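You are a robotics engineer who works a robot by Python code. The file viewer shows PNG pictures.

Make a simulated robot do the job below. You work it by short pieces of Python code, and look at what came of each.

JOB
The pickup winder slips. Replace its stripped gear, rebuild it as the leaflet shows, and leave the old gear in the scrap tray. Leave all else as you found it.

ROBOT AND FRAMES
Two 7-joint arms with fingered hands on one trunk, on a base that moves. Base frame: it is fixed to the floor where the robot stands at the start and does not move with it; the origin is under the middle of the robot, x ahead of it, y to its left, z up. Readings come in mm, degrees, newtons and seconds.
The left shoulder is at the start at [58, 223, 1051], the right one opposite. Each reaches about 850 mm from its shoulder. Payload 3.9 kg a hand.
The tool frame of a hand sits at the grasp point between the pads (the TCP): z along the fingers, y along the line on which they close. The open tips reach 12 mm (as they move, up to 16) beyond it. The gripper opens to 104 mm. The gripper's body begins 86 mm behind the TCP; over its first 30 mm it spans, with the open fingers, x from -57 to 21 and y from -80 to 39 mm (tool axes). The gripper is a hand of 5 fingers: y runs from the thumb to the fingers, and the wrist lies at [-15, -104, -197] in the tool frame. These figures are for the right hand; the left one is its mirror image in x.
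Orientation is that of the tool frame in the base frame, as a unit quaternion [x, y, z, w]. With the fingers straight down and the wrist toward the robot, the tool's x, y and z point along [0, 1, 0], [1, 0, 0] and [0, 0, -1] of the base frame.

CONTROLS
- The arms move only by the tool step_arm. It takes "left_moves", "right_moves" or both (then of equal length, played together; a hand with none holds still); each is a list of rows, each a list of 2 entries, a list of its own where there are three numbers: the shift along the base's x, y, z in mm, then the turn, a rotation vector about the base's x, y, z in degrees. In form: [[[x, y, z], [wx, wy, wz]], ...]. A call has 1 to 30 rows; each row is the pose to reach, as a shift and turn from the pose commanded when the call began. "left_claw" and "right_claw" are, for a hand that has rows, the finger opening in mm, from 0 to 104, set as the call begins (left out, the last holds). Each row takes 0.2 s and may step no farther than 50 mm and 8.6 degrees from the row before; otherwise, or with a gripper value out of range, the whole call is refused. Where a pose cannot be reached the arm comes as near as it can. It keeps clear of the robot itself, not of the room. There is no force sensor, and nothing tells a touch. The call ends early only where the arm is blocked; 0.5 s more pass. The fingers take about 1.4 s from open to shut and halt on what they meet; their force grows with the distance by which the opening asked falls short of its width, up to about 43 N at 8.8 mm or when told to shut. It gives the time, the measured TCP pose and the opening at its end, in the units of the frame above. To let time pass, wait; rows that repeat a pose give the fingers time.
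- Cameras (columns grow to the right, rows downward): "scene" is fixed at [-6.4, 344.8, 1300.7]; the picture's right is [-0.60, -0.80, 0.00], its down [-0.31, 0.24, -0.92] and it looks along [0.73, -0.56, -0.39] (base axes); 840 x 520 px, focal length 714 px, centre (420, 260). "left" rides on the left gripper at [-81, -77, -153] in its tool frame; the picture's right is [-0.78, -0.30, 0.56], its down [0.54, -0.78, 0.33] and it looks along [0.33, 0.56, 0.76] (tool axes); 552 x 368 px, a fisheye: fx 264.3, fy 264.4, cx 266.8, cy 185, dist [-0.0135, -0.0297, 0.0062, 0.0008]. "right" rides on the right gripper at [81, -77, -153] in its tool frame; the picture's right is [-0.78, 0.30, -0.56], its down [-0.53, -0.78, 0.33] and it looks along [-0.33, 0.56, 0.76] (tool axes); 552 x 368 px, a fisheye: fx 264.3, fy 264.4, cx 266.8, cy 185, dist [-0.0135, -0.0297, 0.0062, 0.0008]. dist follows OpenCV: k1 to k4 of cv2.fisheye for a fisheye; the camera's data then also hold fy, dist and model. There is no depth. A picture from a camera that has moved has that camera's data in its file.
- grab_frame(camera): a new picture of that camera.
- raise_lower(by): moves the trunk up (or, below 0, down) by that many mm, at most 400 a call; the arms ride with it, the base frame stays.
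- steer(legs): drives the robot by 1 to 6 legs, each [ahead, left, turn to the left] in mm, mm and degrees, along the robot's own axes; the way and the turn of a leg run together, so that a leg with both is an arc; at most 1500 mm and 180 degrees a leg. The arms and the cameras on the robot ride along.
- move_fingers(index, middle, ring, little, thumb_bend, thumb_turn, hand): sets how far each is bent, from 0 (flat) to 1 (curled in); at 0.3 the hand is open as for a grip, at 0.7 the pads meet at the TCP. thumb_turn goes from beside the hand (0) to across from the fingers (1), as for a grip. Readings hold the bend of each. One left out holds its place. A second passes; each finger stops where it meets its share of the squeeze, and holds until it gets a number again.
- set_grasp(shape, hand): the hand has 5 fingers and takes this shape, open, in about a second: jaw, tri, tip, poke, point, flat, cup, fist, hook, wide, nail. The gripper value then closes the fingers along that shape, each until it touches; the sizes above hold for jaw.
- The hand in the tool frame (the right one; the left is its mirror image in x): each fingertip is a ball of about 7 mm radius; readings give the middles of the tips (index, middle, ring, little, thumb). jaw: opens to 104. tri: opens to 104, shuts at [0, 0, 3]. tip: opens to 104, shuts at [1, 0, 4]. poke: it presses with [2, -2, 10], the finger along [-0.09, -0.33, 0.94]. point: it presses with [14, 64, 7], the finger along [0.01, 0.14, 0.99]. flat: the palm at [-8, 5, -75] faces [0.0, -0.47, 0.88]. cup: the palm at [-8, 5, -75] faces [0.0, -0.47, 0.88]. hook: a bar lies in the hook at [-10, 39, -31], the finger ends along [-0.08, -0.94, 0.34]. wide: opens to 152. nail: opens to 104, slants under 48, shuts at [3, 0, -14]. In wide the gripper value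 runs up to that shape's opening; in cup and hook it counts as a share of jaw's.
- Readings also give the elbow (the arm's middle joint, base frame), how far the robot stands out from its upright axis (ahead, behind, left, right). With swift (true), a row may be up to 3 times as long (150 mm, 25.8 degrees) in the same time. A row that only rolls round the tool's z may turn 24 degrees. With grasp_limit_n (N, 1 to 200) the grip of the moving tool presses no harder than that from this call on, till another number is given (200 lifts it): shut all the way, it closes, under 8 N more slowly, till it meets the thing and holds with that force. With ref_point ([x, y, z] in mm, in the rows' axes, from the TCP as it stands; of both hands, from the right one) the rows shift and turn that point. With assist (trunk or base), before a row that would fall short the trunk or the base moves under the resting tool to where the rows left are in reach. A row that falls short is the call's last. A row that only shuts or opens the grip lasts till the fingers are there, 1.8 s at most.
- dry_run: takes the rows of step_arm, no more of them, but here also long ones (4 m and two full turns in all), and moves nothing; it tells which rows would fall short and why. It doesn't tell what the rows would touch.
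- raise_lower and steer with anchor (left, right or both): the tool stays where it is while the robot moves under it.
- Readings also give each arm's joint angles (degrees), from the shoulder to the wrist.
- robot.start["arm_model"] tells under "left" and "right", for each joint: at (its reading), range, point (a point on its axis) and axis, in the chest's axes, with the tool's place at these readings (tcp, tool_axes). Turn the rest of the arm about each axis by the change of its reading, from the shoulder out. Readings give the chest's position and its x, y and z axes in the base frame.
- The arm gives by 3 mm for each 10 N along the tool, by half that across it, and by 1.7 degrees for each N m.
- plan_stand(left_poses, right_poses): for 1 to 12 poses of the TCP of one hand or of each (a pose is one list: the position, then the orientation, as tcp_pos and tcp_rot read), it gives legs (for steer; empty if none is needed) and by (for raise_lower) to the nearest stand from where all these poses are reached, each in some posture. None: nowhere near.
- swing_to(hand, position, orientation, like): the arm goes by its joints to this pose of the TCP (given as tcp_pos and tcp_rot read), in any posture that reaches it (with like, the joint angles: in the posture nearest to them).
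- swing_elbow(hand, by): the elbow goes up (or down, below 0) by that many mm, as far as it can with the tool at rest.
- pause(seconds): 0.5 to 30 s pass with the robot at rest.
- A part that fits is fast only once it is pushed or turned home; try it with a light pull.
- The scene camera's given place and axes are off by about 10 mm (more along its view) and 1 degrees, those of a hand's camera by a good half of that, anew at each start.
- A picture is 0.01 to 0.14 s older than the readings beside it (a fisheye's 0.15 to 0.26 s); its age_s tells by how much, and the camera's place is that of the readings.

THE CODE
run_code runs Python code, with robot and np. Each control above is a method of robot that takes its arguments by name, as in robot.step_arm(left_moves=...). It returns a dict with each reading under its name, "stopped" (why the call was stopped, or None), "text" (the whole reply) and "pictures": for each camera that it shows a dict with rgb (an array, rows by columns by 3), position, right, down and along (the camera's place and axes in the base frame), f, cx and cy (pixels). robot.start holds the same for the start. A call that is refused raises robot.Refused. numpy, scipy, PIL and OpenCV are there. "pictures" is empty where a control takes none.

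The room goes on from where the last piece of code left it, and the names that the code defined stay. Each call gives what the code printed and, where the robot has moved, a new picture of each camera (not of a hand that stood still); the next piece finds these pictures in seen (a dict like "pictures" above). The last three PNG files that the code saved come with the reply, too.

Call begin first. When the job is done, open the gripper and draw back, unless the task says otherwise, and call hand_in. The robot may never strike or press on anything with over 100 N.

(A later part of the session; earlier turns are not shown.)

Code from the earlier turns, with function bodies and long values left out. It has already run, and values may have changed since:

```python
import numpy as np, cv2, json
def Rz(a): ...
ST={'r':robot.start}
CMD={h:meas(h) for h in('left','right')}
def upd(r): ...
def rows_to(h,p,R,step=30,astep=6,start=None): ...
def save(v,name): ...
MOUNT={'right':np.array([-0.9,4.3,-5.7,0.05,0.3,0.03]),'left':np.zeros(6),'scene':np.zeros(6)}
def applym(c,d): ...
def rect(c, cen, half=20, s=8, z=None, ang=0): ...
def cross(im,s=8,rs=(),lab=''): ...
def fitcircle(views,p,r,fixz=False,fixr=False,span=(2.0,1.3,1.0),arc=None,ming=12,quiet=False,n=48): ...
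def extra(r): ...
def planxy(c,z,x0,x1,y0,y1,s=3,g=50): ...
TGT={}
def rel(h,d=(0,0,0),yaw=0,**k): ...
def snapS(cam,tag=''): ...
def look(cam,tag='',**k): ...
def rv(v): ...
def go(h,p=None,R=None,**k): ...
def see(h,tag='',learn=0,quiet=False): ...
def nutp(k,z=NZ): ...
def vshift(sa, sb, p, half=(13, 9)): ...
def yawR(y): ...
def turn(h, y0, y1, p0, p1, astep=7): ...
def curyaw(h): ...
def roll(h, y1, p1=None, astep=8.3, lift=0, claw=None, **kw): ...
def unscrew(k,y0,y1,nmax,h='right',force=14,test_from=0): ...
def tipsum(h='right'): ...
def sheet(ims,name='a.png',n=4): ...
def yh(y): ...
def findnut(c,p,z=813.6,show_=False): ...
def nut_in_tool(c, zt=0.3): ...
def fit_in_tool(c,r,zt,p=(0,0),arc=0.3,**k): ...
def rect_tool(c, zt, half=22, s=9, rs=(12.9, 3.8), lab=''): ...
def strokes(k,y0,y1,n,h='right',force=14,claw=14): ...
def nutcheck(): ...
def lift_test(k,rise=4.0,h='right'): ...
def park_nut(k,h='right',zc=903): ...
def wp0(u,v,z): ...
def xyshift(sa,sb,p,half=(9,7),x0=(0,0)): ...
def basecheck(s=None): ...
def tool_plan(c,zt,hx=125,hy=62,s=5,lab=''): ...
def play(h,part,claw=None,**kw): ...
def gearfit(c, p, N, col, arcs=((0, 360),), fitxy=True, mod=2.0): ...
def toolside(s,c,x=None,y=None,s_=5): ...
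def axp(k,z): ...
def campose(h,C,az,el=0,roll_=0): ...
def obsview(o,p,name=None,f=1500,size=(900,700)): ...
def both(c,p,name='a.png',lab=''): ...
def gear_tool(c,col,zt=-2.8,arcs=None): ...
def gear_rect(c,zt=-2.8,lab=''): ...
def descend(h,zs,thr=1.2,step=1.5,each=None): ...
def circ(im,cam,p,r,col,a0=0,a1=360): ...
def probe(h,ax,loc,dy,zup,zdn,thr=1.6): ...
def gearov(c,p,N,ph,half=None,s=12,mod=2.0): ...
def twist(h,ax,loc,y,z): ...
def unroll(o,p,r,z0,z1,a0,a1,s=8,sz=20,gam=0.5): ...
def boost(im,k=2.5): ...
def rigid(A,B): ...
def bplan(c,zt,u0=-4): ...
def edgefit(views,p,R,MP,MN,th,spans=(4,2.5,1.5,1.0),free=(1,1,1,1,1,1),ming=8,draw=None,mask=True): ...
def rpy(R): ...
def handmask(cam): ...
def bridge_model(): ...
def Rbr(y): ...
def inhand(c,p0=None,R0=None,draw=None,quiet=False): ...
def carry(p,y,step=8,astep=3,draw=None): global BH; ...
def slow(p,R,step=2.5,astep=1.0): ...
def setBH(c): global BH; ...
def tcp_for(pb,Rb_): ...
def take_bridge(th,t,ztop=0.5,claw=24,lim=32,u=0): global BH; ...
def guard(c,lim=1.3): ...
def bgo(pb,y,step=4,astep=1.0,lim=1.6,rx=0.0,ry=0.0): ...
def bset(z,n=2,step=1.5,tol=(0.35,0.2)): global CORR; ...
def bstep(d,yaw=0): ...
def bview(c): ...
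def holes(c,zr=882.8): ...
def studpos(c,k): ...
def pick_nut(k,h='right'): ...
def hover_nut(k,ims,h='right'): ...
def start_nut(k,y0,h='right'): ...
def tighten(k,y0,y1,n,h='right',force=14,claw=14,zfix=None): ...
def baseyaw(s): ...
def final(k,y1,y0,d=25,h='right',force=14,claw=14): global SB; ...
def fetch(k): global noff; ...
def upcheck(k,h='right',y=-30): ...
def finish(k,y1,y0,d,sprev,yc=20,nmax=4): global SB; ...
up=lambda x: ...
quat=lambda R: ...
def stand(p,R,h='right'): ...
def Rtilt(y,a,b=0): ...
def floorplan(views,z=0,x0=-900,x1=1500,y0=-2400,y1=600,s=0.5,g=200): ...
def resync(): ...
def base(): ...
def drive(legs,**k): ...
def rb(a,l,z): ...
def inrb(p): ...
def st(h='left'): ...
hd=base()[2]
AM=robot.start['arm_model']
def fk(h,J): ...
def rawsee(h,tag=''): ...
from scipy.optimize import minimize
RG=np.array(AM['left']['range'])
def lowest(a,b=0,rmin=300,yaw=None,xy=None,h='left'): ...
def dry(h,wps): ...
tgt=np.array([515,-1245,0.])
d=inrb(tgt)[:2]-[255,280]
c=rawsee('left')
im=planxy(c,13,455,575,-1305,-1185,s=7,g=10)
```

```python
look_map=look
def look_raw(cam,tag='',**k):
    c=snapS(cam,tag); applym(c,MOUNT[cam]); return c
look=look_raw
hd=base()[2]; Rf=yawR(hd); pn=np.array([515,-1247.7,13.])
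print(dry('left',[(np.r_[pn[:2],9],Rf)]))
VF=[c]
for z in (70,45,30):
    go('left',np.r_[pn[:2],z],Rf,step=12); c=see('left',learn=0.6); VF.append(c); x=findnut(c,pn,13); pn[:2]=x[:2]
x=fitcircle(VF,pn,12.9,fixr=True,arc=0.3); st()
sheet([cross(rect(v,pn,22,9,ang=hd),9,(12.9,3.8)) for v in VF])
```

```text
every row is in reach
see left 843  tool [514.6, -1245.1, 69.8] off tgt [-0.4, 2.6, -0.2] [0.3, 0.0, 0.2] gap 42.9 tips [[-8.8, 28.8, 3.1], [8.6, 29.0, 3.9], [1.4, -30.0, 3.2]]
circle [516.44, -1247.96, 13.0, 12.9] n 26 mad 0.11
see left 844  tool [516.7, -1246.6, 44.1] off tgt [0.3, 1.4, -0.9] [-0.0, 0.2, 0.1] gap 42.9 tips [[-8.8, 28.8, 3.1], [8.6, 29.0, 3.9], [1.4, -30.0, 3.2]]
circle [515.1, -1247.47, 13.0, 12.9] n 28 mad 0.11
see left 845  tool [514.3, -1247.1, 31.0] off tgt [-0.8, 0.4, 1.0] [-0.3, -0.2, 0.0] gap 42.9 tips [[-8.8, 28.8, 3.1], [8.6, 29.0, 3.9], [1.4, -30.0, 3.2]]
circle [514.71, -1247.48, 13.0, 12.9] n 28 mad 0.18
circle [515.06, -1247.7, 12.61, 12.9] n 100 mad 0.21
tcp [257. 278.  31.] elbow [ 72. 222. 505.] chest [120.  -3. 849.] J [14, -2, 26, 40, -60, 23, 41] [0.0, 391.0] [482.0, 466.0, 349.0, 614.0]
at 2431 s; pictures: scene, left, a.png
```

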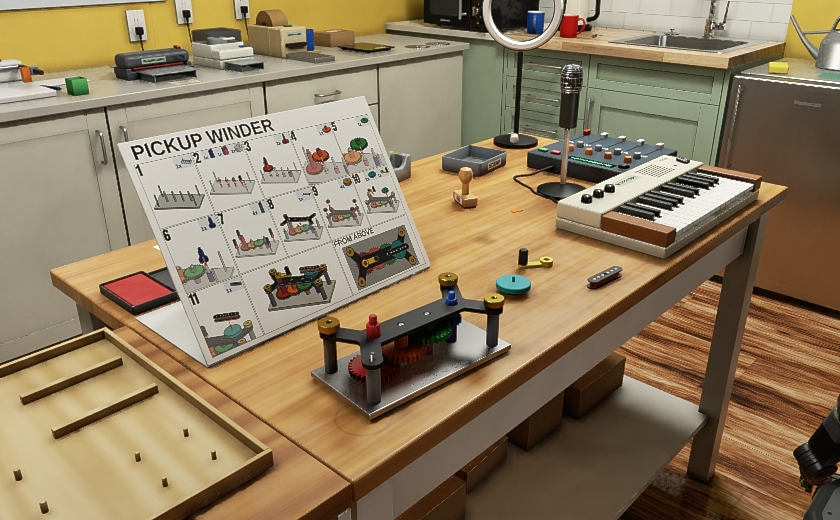

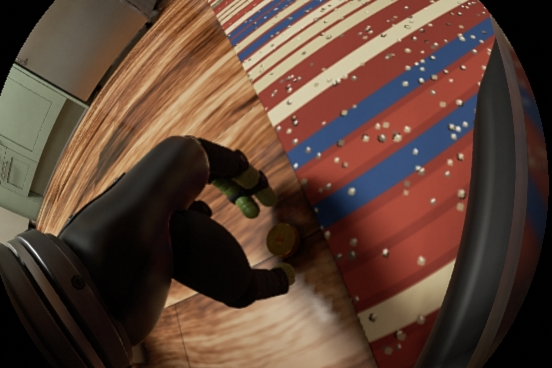

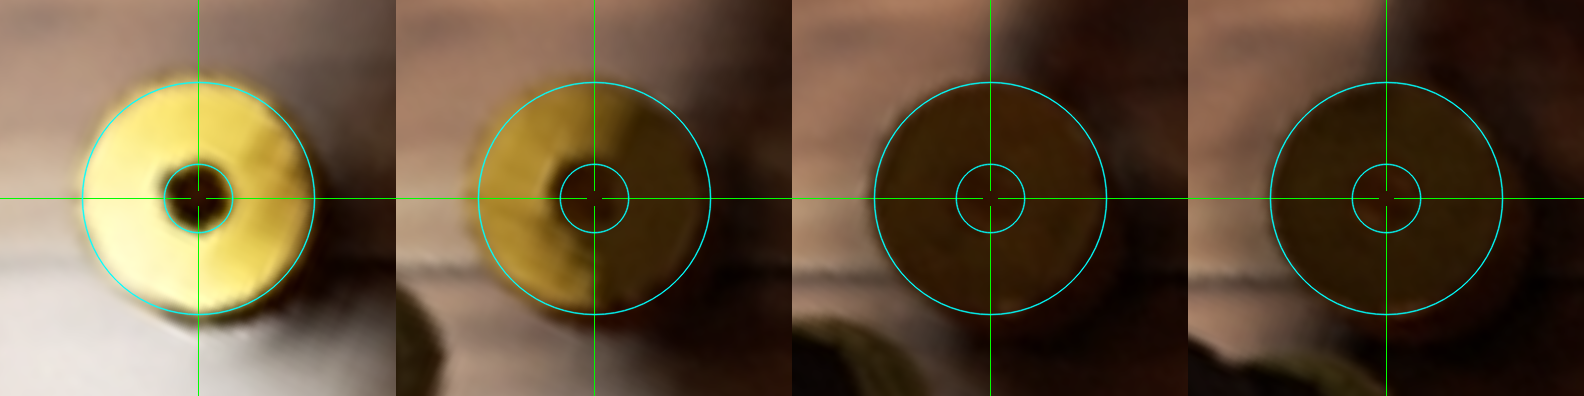

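```python
pn=np.array([514.9,-1247.6,13.])
def nutim(c,zt=-0.3,lab=''):
    im=rect(nut_in_tool(c),[0,0,-zt],22,9,ang=-90).astype(float); im=np.clip(255*(im/max(60,np.percentile(im,99)))**0.7,0,255).astype(np.uint8)
    return cross(im,9,(12.9,3.8),f"{c['id']} {lab}")
ims=[]
for z in (24,19,16,14,12.8):
    go('left',np.r_[pn[:2],z],step=3); c=see('left',learn=0.35 if z>15 else 0); print('   raw',np.round(c['tp']-TGT['left'][0],1),fit_in_tool(c,12.9,z-13))
ims.append(nutim(c)); st(); sheet(ims)
```

```text
see left 846  tool [514.4, -1247.9, 24.1] off tgt [-0.5, -0.3, 0.1] [0.2, 0.2, 0.0] gap 42.9 tips [[-8.8, 28.8, 3.1], [8.6, 29.0, 3.9], [1.4, -30.0, 3.2]]
   raw [-0.7  0.5  1.4] [ 0.5  0.2 11.  12.9]
see left 847  tool [514.2, -1247.0, 19.1] off tgt [-0.7, 0.6, 0.1] [0.1, 0.1, 0.0] gap 42.9 tips [[-8.8, 28.8, 3.1], [8.6, 29.0, 3.9], [1.4, -30.0, 3.2]]
   raw [-0.1  0.3  0.5] [-0.1 -0.4  6.  12.9]
see left 848  tool [515.1, -1248.4, 17.4] off tgt [0.2, -0.8, 1.4] [0.2, 0.2, 0.1] gap 42.9 tips [[-8.8, 28.8, 3.1], [8.6, 29.0, 3.9], [1.4, -30.0, 3.2]]
   raw [-0.3 -0.5  1.8] [-0.3 -0.9  3.  12.9]
see left 849  tool [514.9, -1247.3, 14.1] off tgt [-0.0, 0.3, 0.1] [-0.0, -0.3, 0.1] gap 42.9 tips [[-8.8, 28.8, 3.1], [8.6, 29.0, 3.9], [1.4, -30.0, 3.2]]
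   raw [ 0.5 -0.1  0.6] [ 0.3  0.2  1.  12.9]
see left 850  tool [515.6, -1247.1, 12.5] off tgt [0.7, 0.5, -0.3] [-0.0, -0.3, 0.0] gap 43.7 tips [[-8.8, 28.8, 3.1], [8.6, 29.0, 3.9], [0.3, -29.3, 2.8]]
   raw [0.2 0.7 0.2] [ 0.7  0.8 -0.2 12.9]
tcp [257. 278.  13.] elbow [113. 236. 500.] chest [120.  -3. 849.] J [21, 0, 34, 24, -56, 29, 27] [0.0, 391.0] [482.0, 466.0, 346.0, 614.0]
at 2438 s; pictures: scene, left, a.png
```

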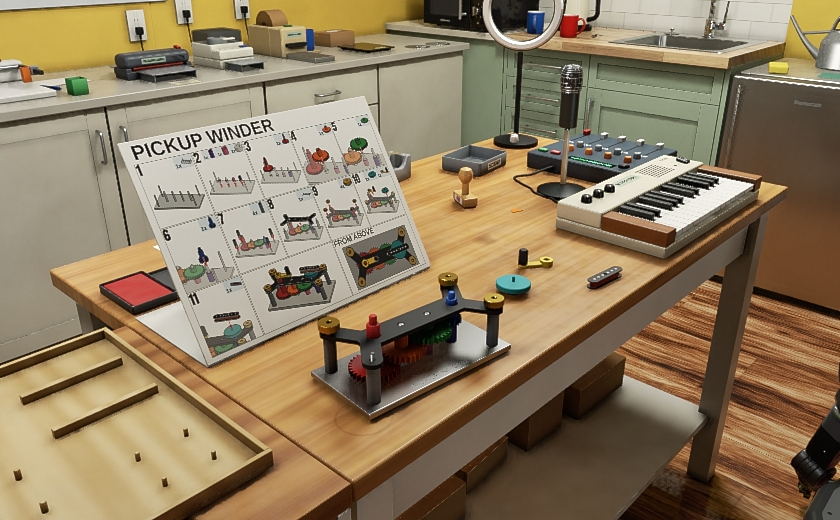

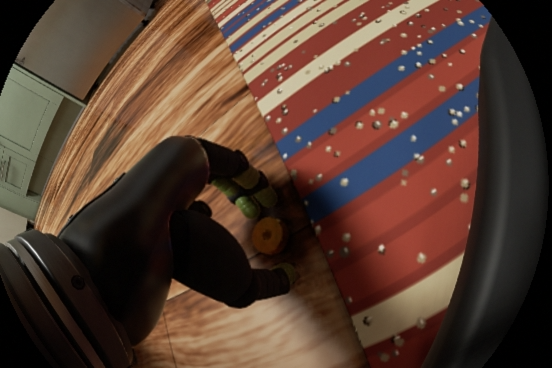

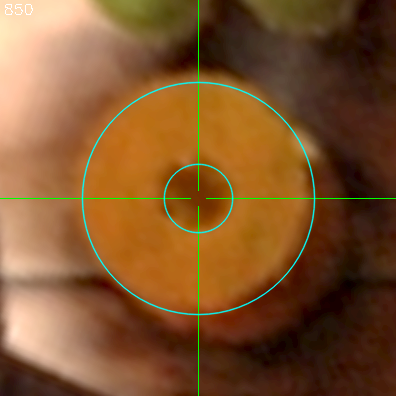

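```python
for z in (11.8,10.8,9.8,8.8,7.8):
    go('left',np.r_[pn[:2],z],step=2); c=see('left',quiet=True); print(z,'raw',np.round(c['tp'],1),'fused',np.round(c['P'],1),fit_in_tool(c,12.9,-1.5),c['tips'][[0,1,4],2])
    if c['tp'][2]-z>2.4: break
go('left',np.r_[pn[:2],15],step=3); c=see('left',quiet=True); print(np.round(c['tp'],1),fit_in_tool(c,12.9,2))
```

```text
11.8 raw [  515.7 -1248.4    12.1] fused [  515.7 -1248.     11.4] [-0.5 -0.2 -1.5 12.9] [3.9 4.  2.4]
10.8 raw [  514.4 -1248.     11.7] fused [  514.8 -1248.1    11.2] [ 0.4 -0.6 -1.5 12.9] [3.9 4.2 3. ]
9.8 raw [  516.5 -1249.     11.1] fused [  516.1 -1248.8    10.9] [-0.3 -1.3 -1.5 12.9] [4.2 4.2 3. ]
8.8 raw [  514.7 -1248.5    11.6] fused [  515.1 -1248.5    11.2] [ 0.  -1.4 -1.5 12.9] [3.6 4.2 3. ]
[  514.7 -1248.6    13.8] [ 0.6  0.1  2.  12.9]
at 2444 s; pictures: scene
```

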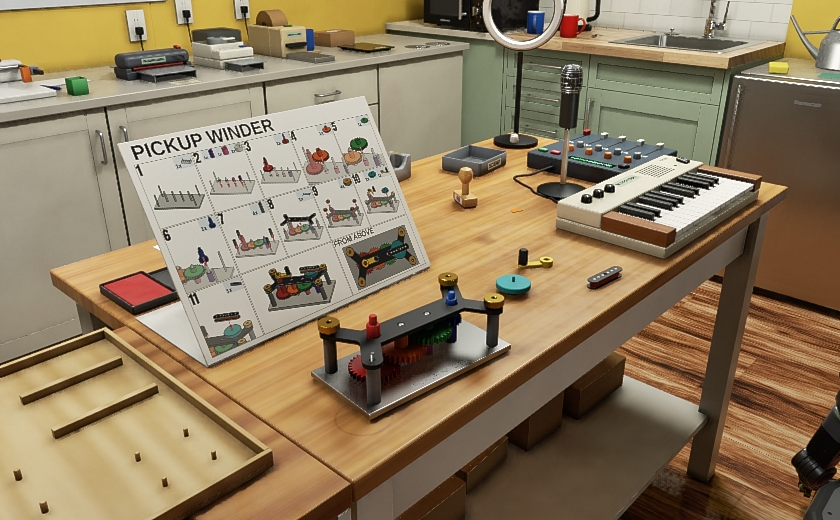

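```python
go('left',np.r_[pn[:2],17],step=3); go('left',np.r_[pn[:2],14.0],claw=36,step=3); c=see('left'); ims=[nutim(c,1.0,'open')]; print(fit_in_tool(c,12.9,1.0))
go('left',claw=30); go('left',claw=16,grasp_limit_n=14); c=see('left'); ims.append(nutim(c,1.0,'shut')); print(fit_in_tool(c,12.9,1.0))
rel('left',[0,0,5],step=2); c=see('left'); ims.append(nutim(c,1.0,'up')); print(fit_in_tool(c,12.9,1.0))
sheet(ims)
```

```text
see left 856  tool [513.9, -1246.9, 13.2] off tgt [-1.0, 0.7, -0.8] [-0.2, -0.3, 0.1] gap 36.2 tips [[-9.3, 25.2, 3.7], [9.1, 24.8, 4.3], [0.2, -26.2, 2.7]]
[ 1.6  3.9  1.  12.9]
see left 857  tool [513.8, -1246.9, 13.1] off tgt [-1.1, 0.7, -0.9] [-0.1, -0.3, 0.1] gap 20.4 tips [[-8.4, 15.3, 4.2], [9.1, 17.0, 2.8], [-1.0, -15.5, 1.7]]
[ 1.5  2.1  1.  12.9]
see left 858  tool [515.0, -1247.9, 18.5] off tgt [0.1, -0.3, -0.5] [-0.1, -0.3, 0.0] gap 19.0 tips [[-8.4, 15.3, 4.2], [9.1, 17.0, 2.8], [0.2, -15.9, 3.7]]
[ 1.7  1.3  1.  12.9]
at 2450 s; pictures: scene, left, a.png
```

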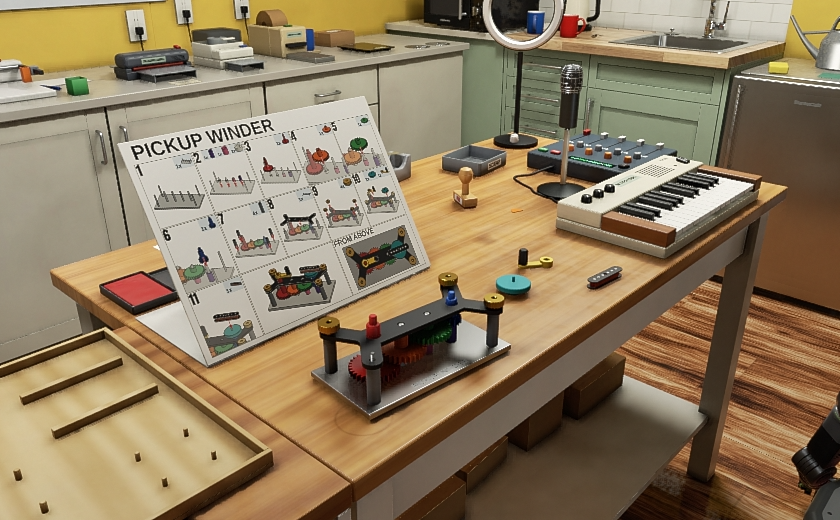

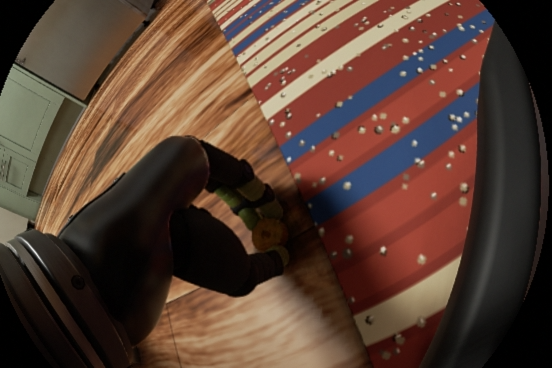

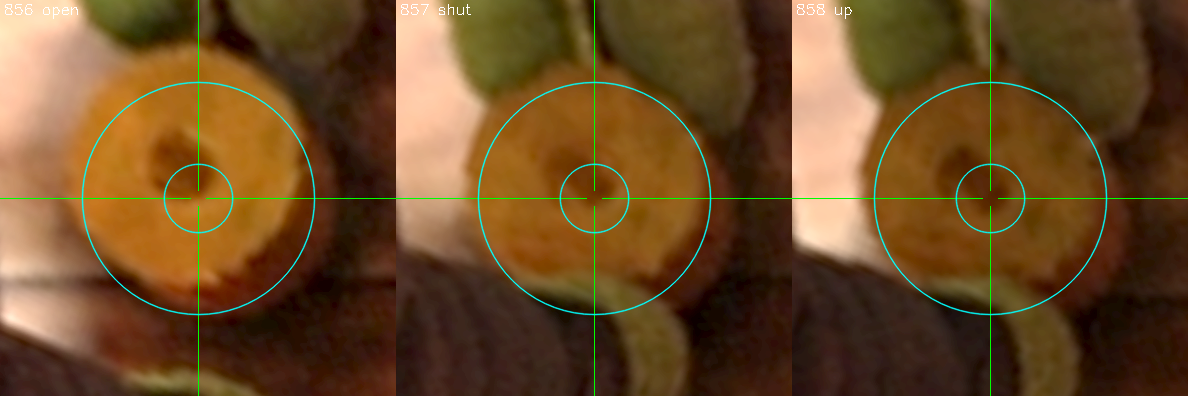

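```python
go('left',np.r_[pn[:2],13.6],step=1.5); go('left',claw=36); go('left',np.r_[pn[:2],20],step=3); c=see('left'); x=findnut(c,pn,13); pn[:2]=x[:2]
go('left',np.r_[pn[:2],15.3],step=2); c=see('left'); ims=[nutim(c,2.0,'open')]; print(c['tp'],fit_in_tool(c,12.9,2.0))
go('left',claw=30); c=see('left',quiet=True);  print(c['tp'],fit_in_tool(c,12.9,2.0))
go('left',claw=16,grasp_limit_n=14); c=see('left'); ims.append(nutim(c,1.0,'shut')); print(c['tp'],fit_in_tool(c,12.9,1.0))
rel('left',[0,0,5],step=2); c=see('left'); ims.append(nutim(c,1.0,'up')); print(fit_in_tool(c,12.9,1.0))
sheet(ims)
```

```text
see left 859  tool [514.7, -1246.7, 19.3] off tgt [-0.2, 0.9, -0.7] [-0.1, -0.3, 0.1] gap 34.5 tips [[-9.3, 24.4, 4.4], [8.4, 24.7, 3.4], [0.3, -25.8, 3.3]]
circle [516.02, -1247.71, 13.0, 12.9] n 27 mad 0.12
see left 860  tool [515.6, -1247.4, 14.2] off tgt [-0.4, 0.4, -1.1] [-0.1, -0.3, 0.1] gap 34.5 tips [[-9.3, 24.4, 4.4], [8.4, 24.7, 3.4], [0.3, -25.8, 3.3]]
[  516.7 -1247.8    13.8] [ 0.2  0.4  2.  12.9]
[  515.3 -1248.2    15.3] [ 0.7  1.2  2.  12.9]
see left 862  tool [514.9, -1247.5, 14.9] off tgt [-1.1, 0.2, -0.4] [-0.1, -0.3, 0.1] gap 19.7 tips [[-9.6, 15.7, 3.8], [9.5, 16.2, 3.6], [0.3, -17.4, 3.1]]
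[  515.4 -1248.2    15.3] [-0.4 -0.   1.  12.9]
see left 863  tool [515.5, -1246.8, 19.6] off tgt [-0.5, 0.9, -0.7] [-0.1, -0.3, 0.1] gap 19.3 tips [[-7.8, 15.7, 2.6], [9.5, 16.2, 3.6], [0.3, -17.4, 3.1]]
[-0.7 -0.1  1.  12.9]
at 2461 s; pictures: scene, a.png
```

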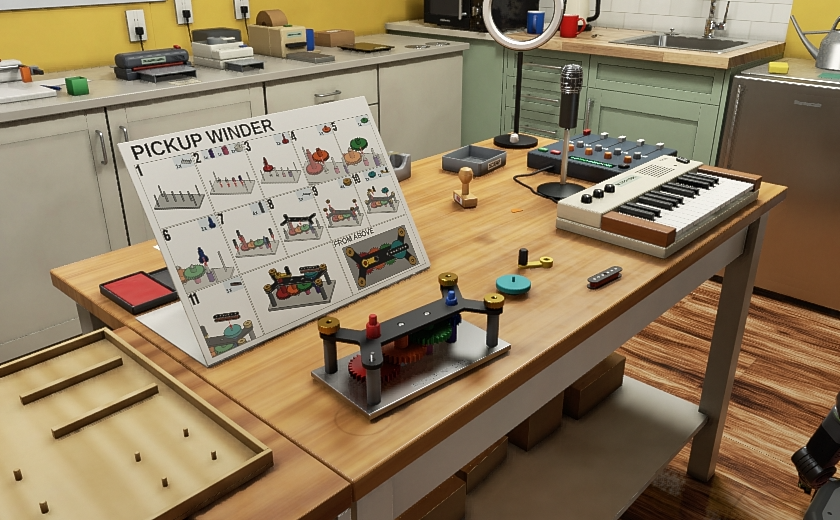

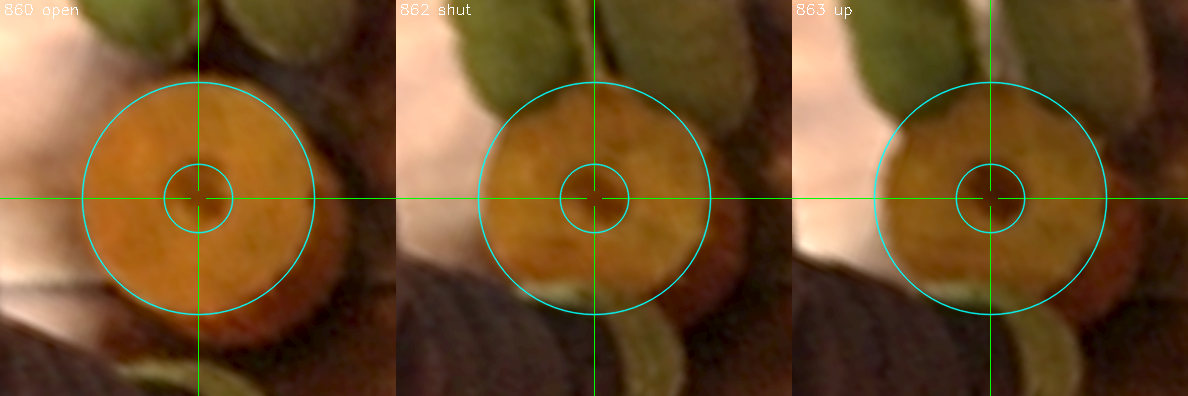

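```python
def nutstate(h='left',zt=1.0,lab=''):
    c=see(h,quiet=True); f=fit_in_tool(c,12.9,zt); g=ST['r'][h+'_finger_gap']; print(lab,'in tool',np.round(f[:2],2).tolist(),'gap',g,c['tips'][[0,1,4]].tolist()); return c,f,g
ims=[]
for i in range(8):
    d=rb(0,0,0)*0+Rz(hd)@[(-18 if i%2==0 else 0),(22 if i%2==0 else 0),0]
    go('left',np.r_[pn[:2],22 if i%2 else 26]+d,yawR(hd+(8 if i%2==0 else 0)),step=14,astep=4); c,f,g=nutstate(lab=i)
    if i%2: ims.append(nutim(c,1.0))
    if g<16.5: break
sheet(ims)
```

```text
0 in tool [-0.44, -0.08] gap 19.5 [[-7.8, 15.7, 2.6], [9.5, 16.2, 3.6], [0.3, -17.4, 3.1]]
1 in tool [-0.39, -0.07] gap 19.5 [[-7.8, 15.7, 2.6], [9.5, 16.2, 3.6], [0.3, -17.4, 3.1]]
2 in tool [-0.61, 0.08] gap 19.1 [[-7.8, 15.3, 4.3], [9.5, 16.2, 3.6], [0.3, -17.4, 3.1]]
3 in tool [-0.56, 0.01] gap 19.1 [[-7.8, 15.3, 4.3], [9.5, 16.2, 3.6], [0.3, -17.4, 3.1]]
4 in tool [-0.69, -0.07] gap 19.0 [[-7.8, 15.3, 4.3], [9.5, 16.2, 3.6], [0.3, -17.4, 3.1]]
5 in tool [-0.91, -0.19] gap 19.0 [[-7.8, 15.3, 4.3], [8.0, 15.7, 3.3], [-0.2, -16.8, 3.3]]
6 in tool [-0.94, -0.16] gap 19.2 [[-7.8, 15.3, 4.3], [9.2, 15.6, 3.2], [-0.4, -17.7, 2.6]]
7 in tool [-0.73, -0.11] gap 19.2 [[-7.8, 15.3, 4.3], [9.2, 15.6, 3.2], [-0.4, -17.7, 2.6]]
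at 2474 s; pictures: scene, a.png
```

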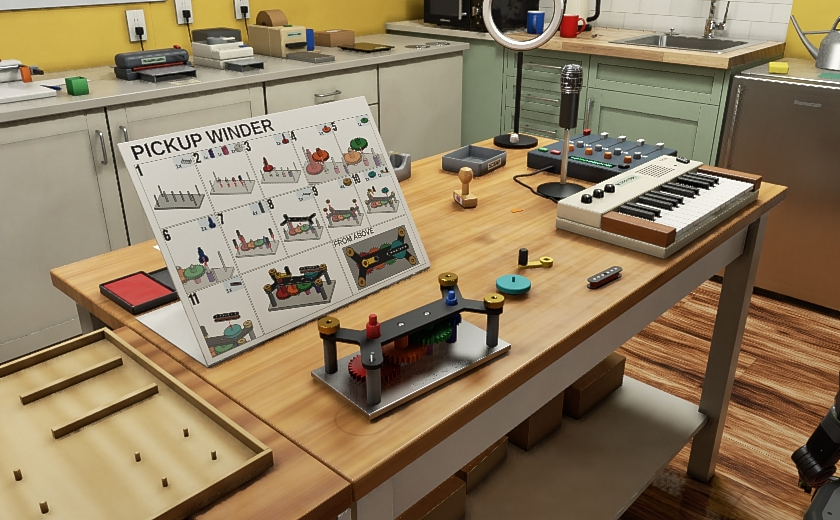

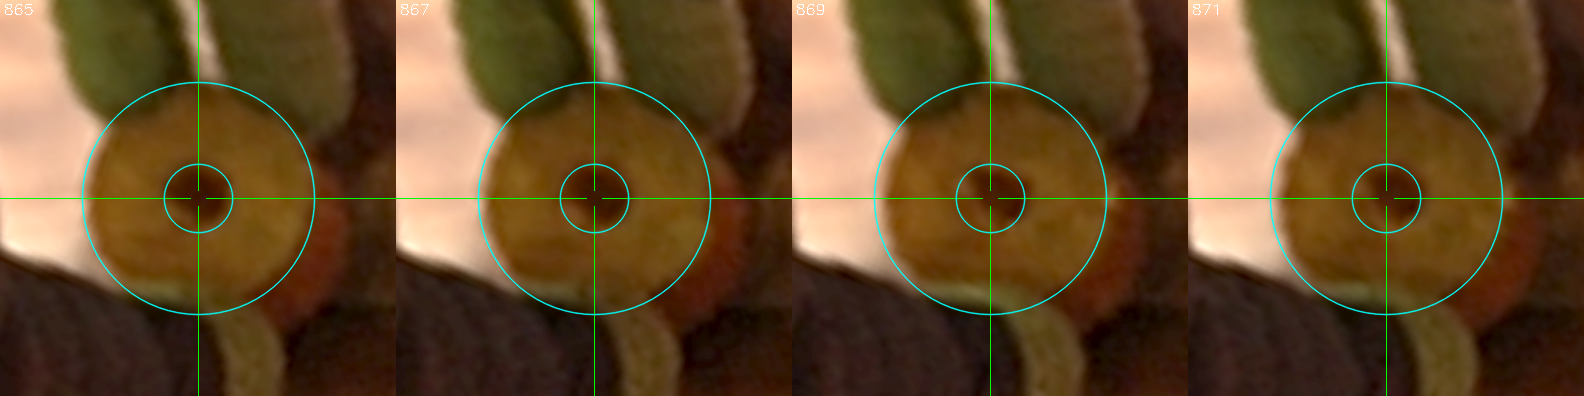

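```python
go('left',np.r_[pn[:2],16],Rf,step=2); go('left',claw=36); go('left',np.r_[pn[:2],20],step=3); c=see('left',quiet=True); x=findnut(c,pn,13); pn[:2]=x[:2]
go('left',np.r_[pn[:2],14.3],step=2); go('left',claw=30); c=see('left'); ims=[nutim(c,1.0,'open')]; print(c['tp'],fit_in_tool(c,12.9,1.0))
go('left',claw=16,grasp_limit_n=14); c,f,g=nutstate(lab='shut'); ims.append(nutim(c,1.0,'shut'))
rel('left',[0,0,6],step=2); c,f,g=nutstate(lab='up'); ims.append(nutim(c,1.0,'up'))
for i in range(8):
    d=Rz(hd)@[(-18 if i%2==0 else 0),(22 if i%2==0 else 0),0]
    go('left',np.r_[pn[:2],22 if i%2 else 26]+d,yawR(hd+(8 if i%2==0 else 0)),step=14,astep=4); c,f,g=nutstate(lab=i)
    if g<16.5: break
ims.append(nutim(c,1.0)); sheet(ims)
```

```text
circle [514.93, -1249.05, 13.0, 12.9] n 24 mad 0.2
see left 873  tool [514.6, -1249.4, 15.6] off tgt [-0.3, -0.3, 1.3] [-0.0, -0.3, -0.1] gap 28.5 tips [[-7.1, 21.5, 4.1], [7.8, 21.9, 4.2], [0.2, -22.9, 3.5]]
[  515.  -1249.2    16.8] [ 0.9  1.4  1.  12.9]
shut in tool [1.01, 0.57] gap 20.1 [[-8.6, 15.4, 3.7], [9.3, 17.7, 3.6], [0.0, -15.8, 2.5]]
up in tool [0.95, 0.31] gap 20.1 [[-8.6, 15.4, 3.7], [9.3, 17.7, 3.6], [0.0, -15.8, 2.5]]
0 in tool [0.87, 1.19] gap 20.1 [[-8.6, 15.4, 3.7], [9.3, 17.7, 3.6], [0.0, -15.8, 2.5]]
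1 in tool [0.96, 0.61] gap 20.1 [[-8.6, 15.4, 3.7], [9.3, 17.7, 3.6], [0.0, -15.8, 2.5]]
2 in tool [1.26, 0.87] gap 20.4 [[-7.6, 15.9, 3.8], [9.3, 17.7, 3.6], [0.3, -15.8, 2.1]]
3 in tool [1.35, 0.88] gap 20.4 [[-7.6, 15.9, 3.8], [9.3, 17.7, 3.6], [0.3, -15.8, 2.1]]
4 in tool [1.33, 0.89] gap 20.4 [[-7.6, 15.9, 3.8], [9.3, 17.7, 3.6], [0.3, -15.8, 2.1]]
5 in tool [1.33, 0.89] gap 19.5 [[-7.7, 15.0, 3.1], [8.4, 17.4, 3.2], [0.3, -17.5, 3.0]]
6 in tool [1.03, 0.22] gap 19.4 [[-7.7, 15.0, 3.1], [8.4, 17.4, 3.2], [0.3, -17.5, 3.0]]
7 in tool [1.15, 0.42] gap 19.4 [[-7.7, 15.0, 3.1], [8.4, 17.4, 3.2], [0.3, -17.5, 3.0]]
at 2496 s; pictures: scene, a.png
```

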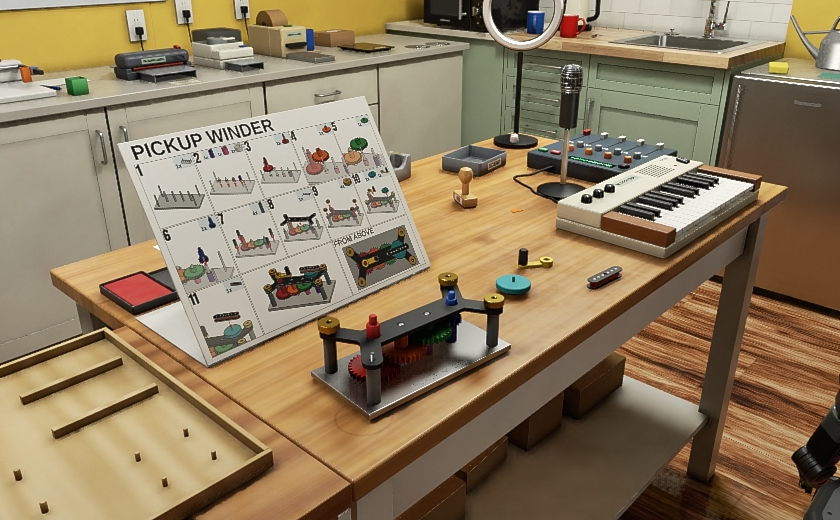

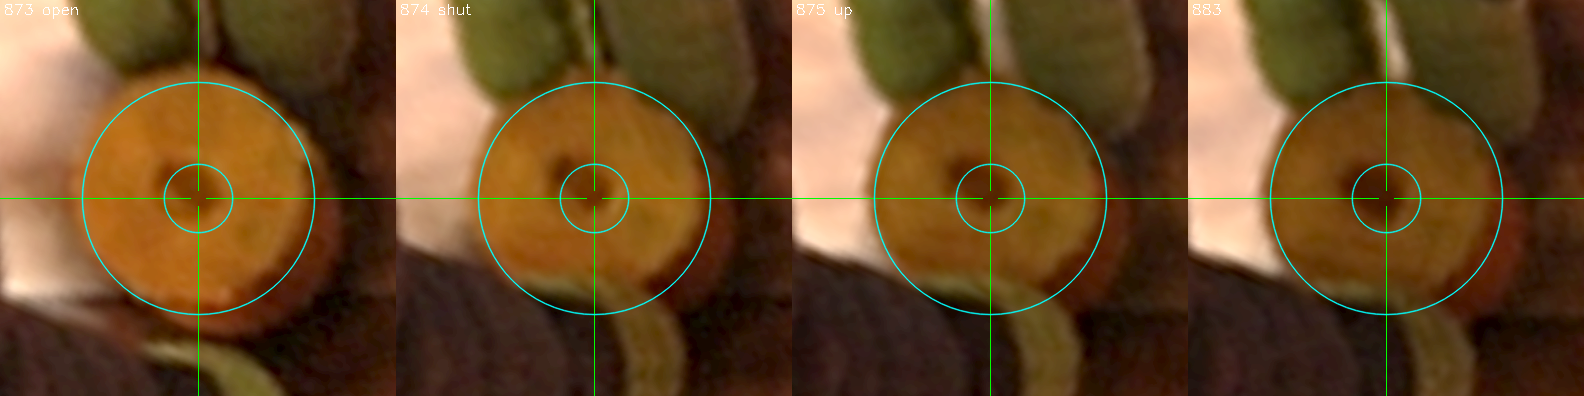

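```python
def chk(lab=''):
    c,f,g=nutstate(lab=lab)
    if g<17 or abs(f[0]-1)>1.6 or abs(f[1]-0.6)>1.6:
        sheet([nutim(c,1.0)]); raise Exception('nut hold changed')
    return c
go('left',np.r_[pn[:2],45],step=5); chk('lift')
drive([[-500,0,0]]); chk('back')
drive([[0,0,-base()[2]]]); chk('turn')
b=base(); d=Rz(-b[2])@[-b[0],-b[1],0]; drive([[d[0],d[1],-b[2]]]); c=chk('side'); st()
```

```text
lift in tool [1.07, 0.72] gap 19.2 [[-7.7, 15.0, 3.1], [8.2, 17.2, 2.8], [0.3, -17.5, 3.0]]
base [  99.8 -551.7  -79. ]  stands out [482.0, 466.0, 350.0, 614.0]
back in tool [0.85, 0.53] gap 19.3 [[-7.7, 15.0, 3.1], [8.2, 17.2, 2.8], [-1.0, -17.7, 3.0]]
base [  94.9 -555.9   -0.1]  stands out [482.0, 466.0, 350.0, 614.0]
turn in tool [0.88, 2.04] gap 20.8 [[-8.6, 16.1, 3.2], [9.4, 16.7, 2.9], [0.3, -16.6, 1.0]]
base [ 0.9 -2.7  0.1]  stands out [482.0, 466.0, 350.0, 614.0]
side in tool [1.64, 1.19] gap 21.1 [[-7.7, 15.8, 3.3], [7.7, 17.1, 2.5], [0.3, -16.6, 1.0]]
tcp [263. 277.  40.] elbow [ 49. 230. 513.] chest [120.  -0. 846.] J [9, 0, 18, 48, -59, 18, 48] [0.0, 391.0] [482.0, 466.0, 350.0, 614.0]
at 2510 s; pictures: scene, right, left
```

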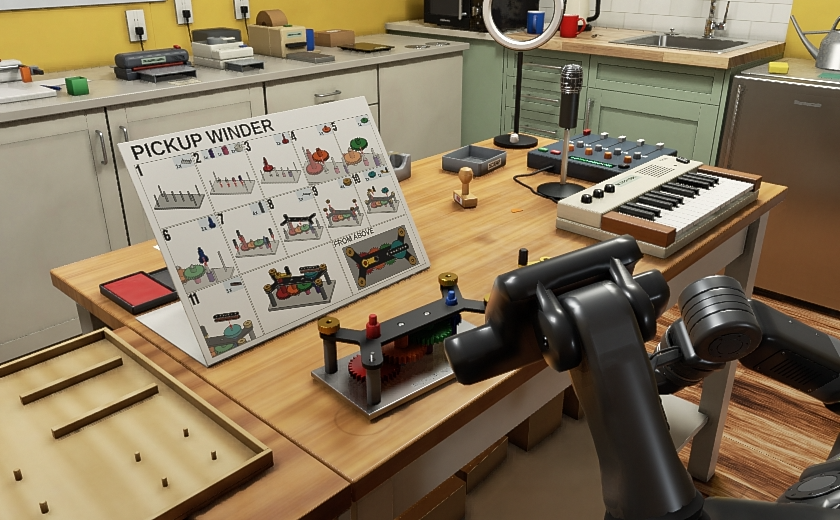

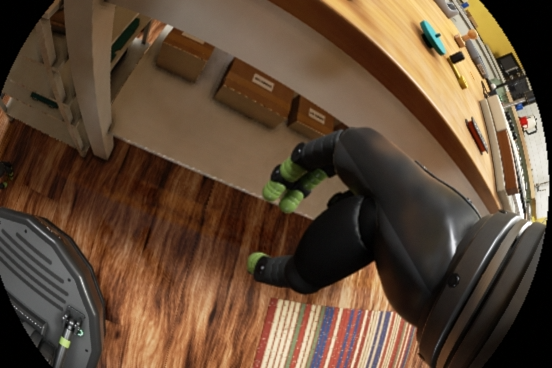

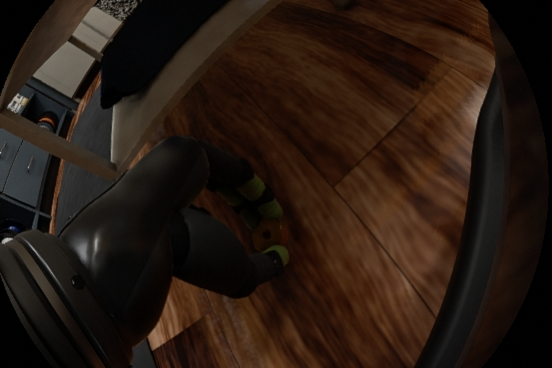

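```python
ims=[nutim(c,1.0,'before')]
Rf=yawR(0); pn=np.array([260,278,13.]); print(dry('left',[(np.r_[pn[:2],11],Rf)]))
for z in (28,19,15.5):
    go('left',np.r_[pn[:2],z],Rf,step=4); c=see('left',learn=0.5)
go('left',np.r_[pn[:2],12.8],step=1.5); c=see('left'); go('left',claw=34); c=see('left',quiet=True); ims.append(nutim(c,0,'released'))
go('left',np.r_[pn[:2],19],step=3); go('left',np.r_[pn[:2],14.9],step=2); go('left',claw=30); c=see('left'); ims.append(nutim(c,1.0,'open')); print(c['tp'],fit_in_tool(c,12.9,1.0))
sheet(ims)
```

```text
every row is in reach
see left 888  tool [258.9, 277.9, 31.7] off tgt [-1.1, -0.1, 3.7] [-0.0, -0.1, -0.3] gap 21.1 tips [[-7.7, 15.8, 3.3], [7.7, 17.1, 2.5], [0.3, -16.6, 1.0]]
see left 889  tool [258.7, 278.3, 20.0] off tgt [-1.3, 0.3, 1.0] [0.1, 0.1, -0.0] gap 21.1 tips [[-7.7, 15.8, 3.3], [7.7, 17.1, 2.5], [0.3, -16.6, 1.0]]
see left 890  tool [259.5, 279.2, 16.4] off tgt [-0.5, 1.2, 0.9] [0.1, 0.1, 0.0] gap 21.1 tips [[-7.7, 15.8, 3.3], [7.7, 17.1, 2.5], [0.3, -16.6, 1.0]]
see left 891  tool [259.8, 278.0, 14.0] off tgt [-0.2, -0.0, 1.2] [0.1, 0.1, 0.1] gap 21.1 tips [[-7.7, 15.8, 3.3], [7.7, 17.1, 2.5], [0.3, -16.6, 1.0]]
see left 893  tool [259.7, 278.1, 15.7] off tgt [-0.3, 0.1, 0.8] [0.1, 0.1, 0.0] gap 28.9 tips [[-8.6, 23.1, 4.5], [9.8, 23.1, 4.0], [-0.4, -23.7, 3.0]]
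[259.6 277.9  15.8] [-0.2  1.1  1.  12.9]
at 2522 s; pictures: scene, left, a.png
```

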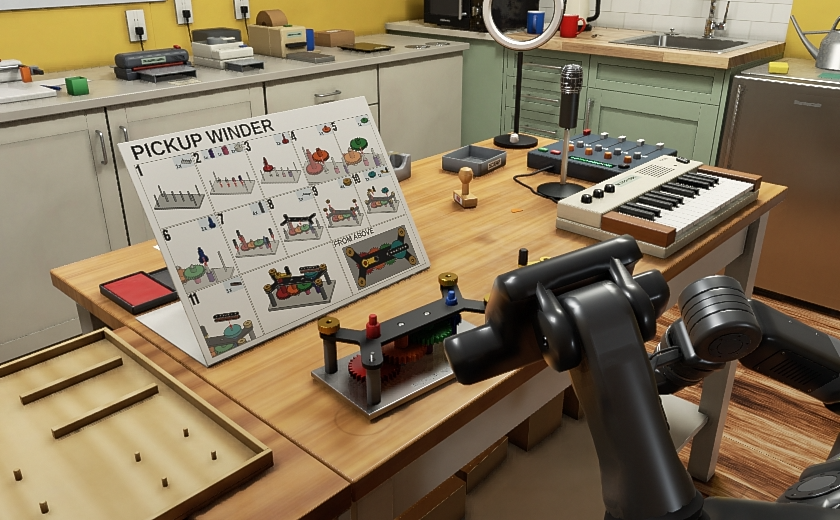

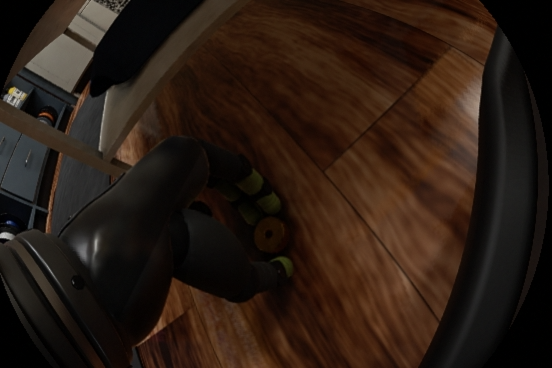

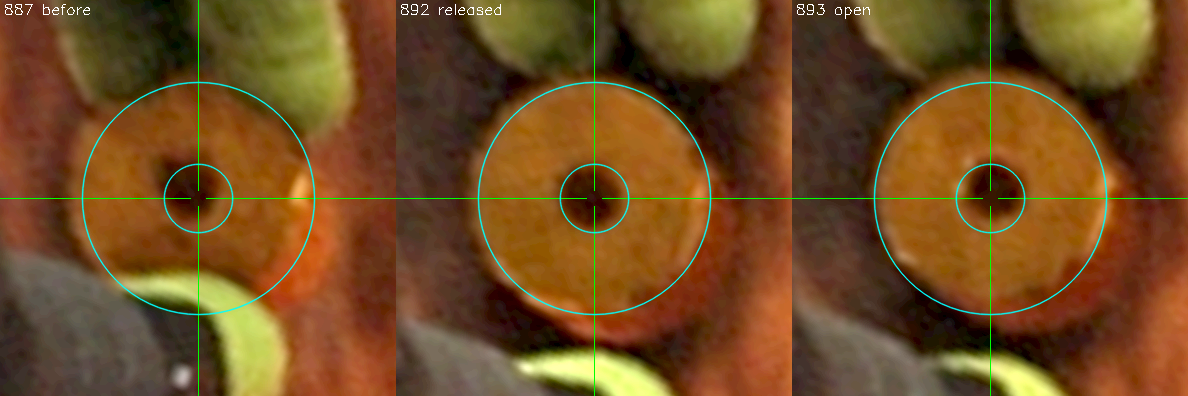

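```python
rel('left',[0,0,-0.6]); go('left',claw=16,grasp_limit_n=14); c,f,g=nutstate(lab='shut'); ims=[nutim(c,1.0,'shut')]
rel('left',[0,0,6],step=2); c,f0,g=nutstate(lab='up'); ims.append(nutim(c,1.0,'up'))
def chk(lab=''):
    c,f,g=nutstate(lab=lab)
    if g<17 or g>21.6 or abs(f[0]-0.3)>1.5 or abs(f[1]-0.4)>1.8:
        sheet([nutim(c,1.0)]); raise Exception('nut hold changed')
    return c
go('left',[275,285,110],step=5); c=chk('110')
go('left',[300,290,215],step=5); c=chk('215'); st(); ims.append(nutim(c,1.0))
sheet(ims)
```

```text
shut in tool [0.81, 0.78] gap 18.8 [[-7.3, 16.1, 3.9], [8.7, 16.9, 4.8], [0.2, -15.3, 3.4]]
up in tool [0.74, 0.74] gap 18.8 [[-7.3, 16.1, 3.9], [8.7, 16.9, 4.8], [0.2, -15.3, 3.4]]
110 in tool [0.13, 0.05] gap 19.3 [[-8.9, 15.5, 4.3], [8.0, 17.1, 2.9], [1.3, -16.9, 3.6]]
215 in tool [0.68, 0.87] gap 18.9 [[-8.5, 15.1, 3.8], [8.8, 17.5, 4.2], [0.1, -17.4, 3.8]]
tcp [299. 292. 216.] elbow [  9. 433. 617.] chest [120.   0. 845.] J [-9, 40, -23, 104, -32, -28, 72] [0.0, 391.0] [482.0, 466.0, 508.0, 613.0]
at 2536 s; pictures: scene, left, a.png
```

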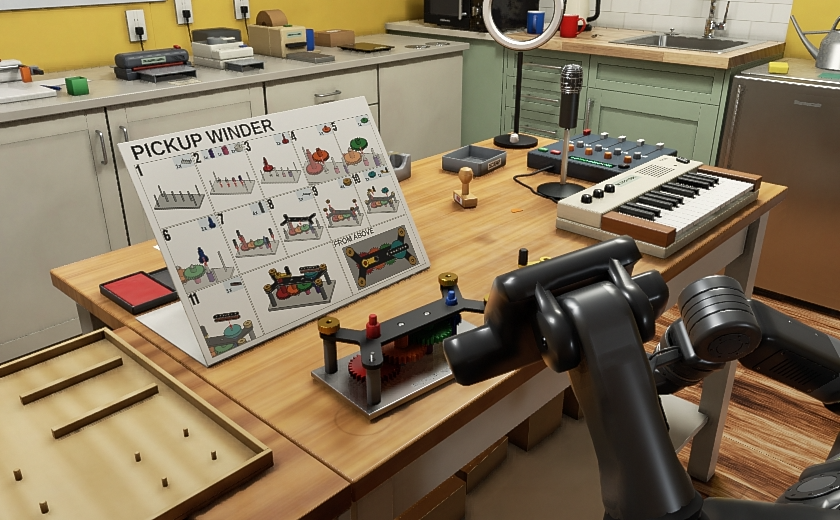

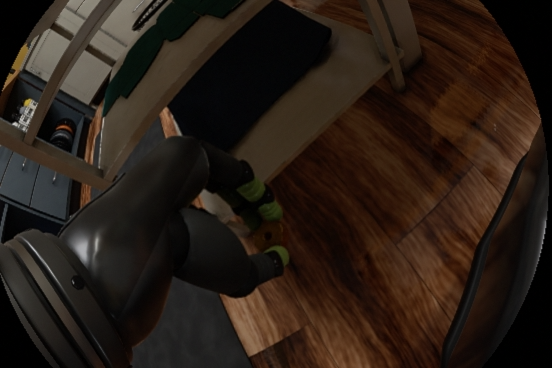

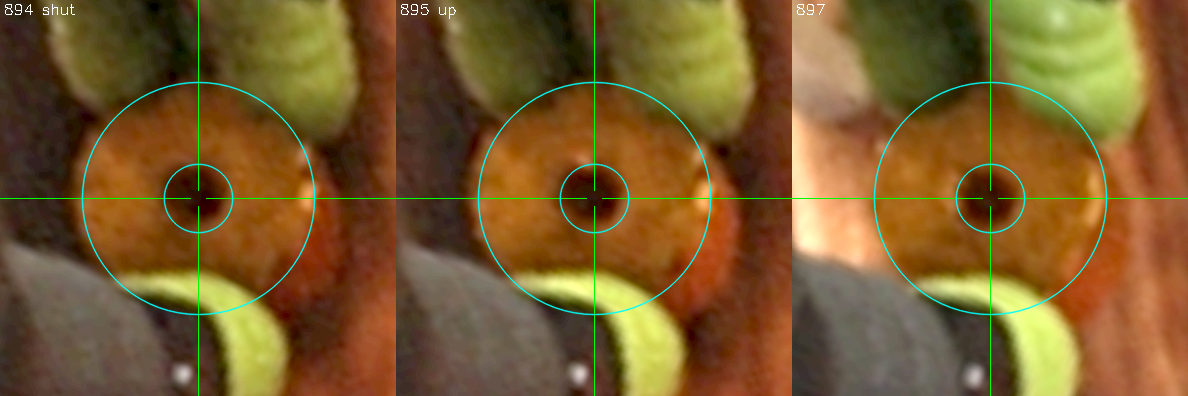

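```python
for by in (100,100):
    r=upd(robot.raise_lower(by=by)); resync(); print(extra(r)); c=chk('trunk'); st()
print(dry('left',[([330,290,550],Rf),([350,290,700],Rf),([365,290,850],Rf),([390,285,915],Rf)]))
```

```text
trunk in tool [0.43, -0.18] gap 19.6 [[-9.3, 14.7, 3.5], [9.0, 16.9, 3.1], [0.4, -16.4, 2.4]]
tcp [300. 293. 316.] elbow [-38. 368. 699.] chest [ 56.   0. 973.] J [-14, 27, -14, 92, -8, -22, 38] [-100.0, 291.0] [482.0, 447.0, 438.0, 604.0]

trunk in tool [0.83, 0.41] gap 19.7 [[-8.3, 15.0, 3.3], [9.0, 16.3, 3.2], [0.1, -17.2, 3.2]]
tcp [301. 293. 415.] elbow [-50. 342. 789.] chest [   9.    0. 1084.] J [-15, 22, -11, 84, 3, -22, 22] [-200.0, 191.0] [481.0, 415.0, 406.0, 589.0]
left hand would fall short: row 9 (row 9: joint 4 at its end (1 is at the shoulder); short by 34.0 mm and 0.0 degrees; another posture of the arm reaches the last pose; with assist the robot looks for a place from which the rows are in reach)
at 2541 s; pictures: scene, right, left
```

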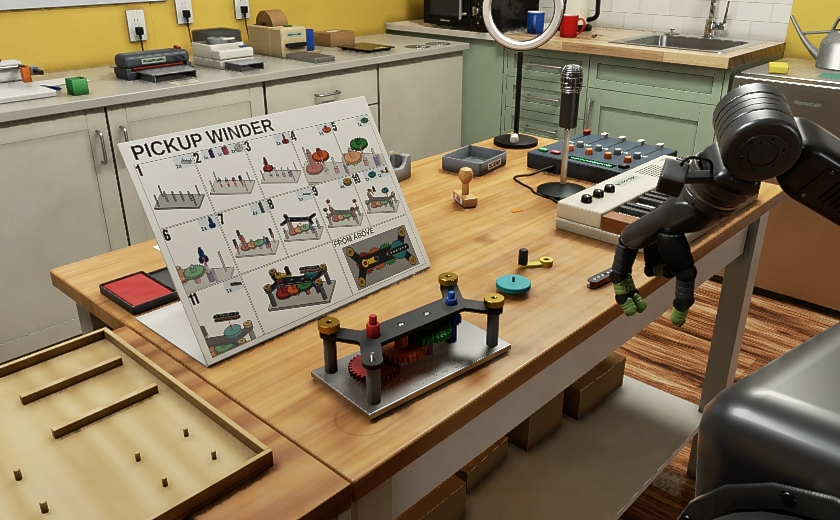

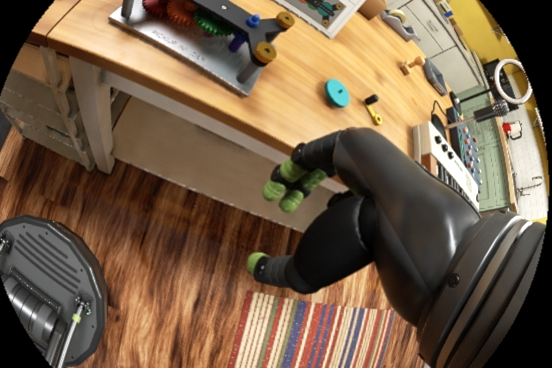

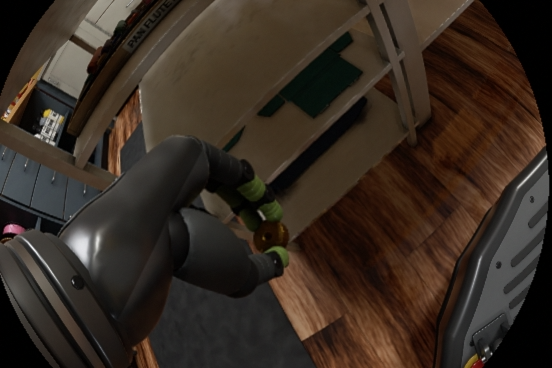

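```python
paths={'a':[([340,380,550],Rf),([340,400,700],Rf),([340,400,850],Rf),([420,380,870],Rf),([560,330,870],Rf)],
'b':[([350,260,550],Rf),([375,200,700],Rf),([385,170,845],Rf),([450,170,860],Rf),([580,170,860],Rf)],
'c':[([340,300,550],Rf),([355,300,700],Rf),([360,300,835],Rf),([440,300,850],Rf),([580,300,850],Rf)]}
for k,p in paths.items(): print(k,dry('left',p)[:200])
```

```text
a every row is in reach
b every row is in reach
c left hand would fall short: row 9 (row 9: joint 4 at its end (1 is at the shoulder); short by 12.0 mm and 0.0 degrees; another posture of the arm reaches the last pose; with assist the robot looks for
at 2541 s; pictures: scene
```

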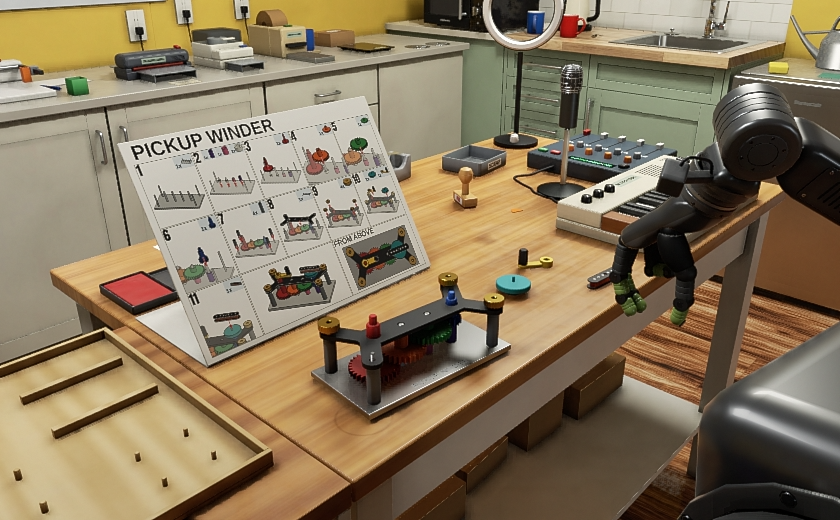

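```python
pth=[([345,260,550],Rf),([365,195,700],Rf),([378,160,845],Rf),([480,180,855],Rf),([590,200,855],Rf)]
print(dry('left',pth))
for p,R in pth:
    go('left',p,R,step=6); c=chk(str(p)); st()
look=look_map
c=see('left',learn=0.6); sheet([nutim(c,1.0)]); print(c.get('locd'))
```

```text
left hand would fall short: row 9 (row 9: joint 4, 6 at its end (1 is at the shoulder); short by 25.0 mm and 0.0 degrees; another posture of the arm reaches the last pose; with assist the robot looks for a place from which the rows are in reach)
[345, 260, 550] in tool [0.67, -0.33] gap 19.7 [[-8.3, 15.0, 3.3], [8.9, 16.5, 2.8], [1.0, -16.9, 2.7]]
tcp [343. 262. 551.] elbow [-49. 358. 797.] chest [   9.    0. 1084.] J [-16, 25, -9, 112, 5, -49, 22] [-200.0, 191.0] [481.0, 415.0, 427.0, 589.0]
[365, 195, 700] in tool [0.53, 0.18] gap 19.7 [[-8.3, 15.0, 3.3], [8.9, 16.5, 2.8], [1.0, -16.9, 2.7]]
tcp [363. 197. 701.] elbow [ 16. 328. 771.] chest [   9.    0. 1084.] J [-3, 20, -14, 136, 3, -85, 23] [-200.0, 191.0] [482.0, 415.0, 395.0, 589.0]
NOTE: left hand out of reach, approached as far as the arm can: row 22 (row 22: joint 4, 6 at its end (1 is at the shoulder); short by 7.0 mm and 0.0 degrees)
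left tcp [377.4 163.5 821.8] err [ -0.6   3.5 -23.2] rot err [0.2 0.4 0. ] gap 19.9 J [  26   25  -25  144   15 -115   39]
Traceback (most recent call last):
  File "code177", line 4, in <module>
    go('left',p,R,step=6); c=chk(str(p)); st()
    ~~^^^^^^^^^^^^^^^^^^^
  File "code25", line 7, in go
    return move(h,p-OFF[h][0],R@OFF[h][1].T,**k)
  File "code15", line 10, in move
    r=play(h,rows[:30],claw,**kw)
  File "code67", line 11, in play
    show(h); sync(h); OFF[h]=(np.zeros(3),np.eye(3)); TGT[h]=CMD[h]; raise RuntimeError('stopped or short')
                                                                     ^^^^^^^^^^^^^^^^^^^^^^^^^^^^^^^^^^^^^^
RuntimeError: stopped or short
at 2558 s; pictures: scene, left
```

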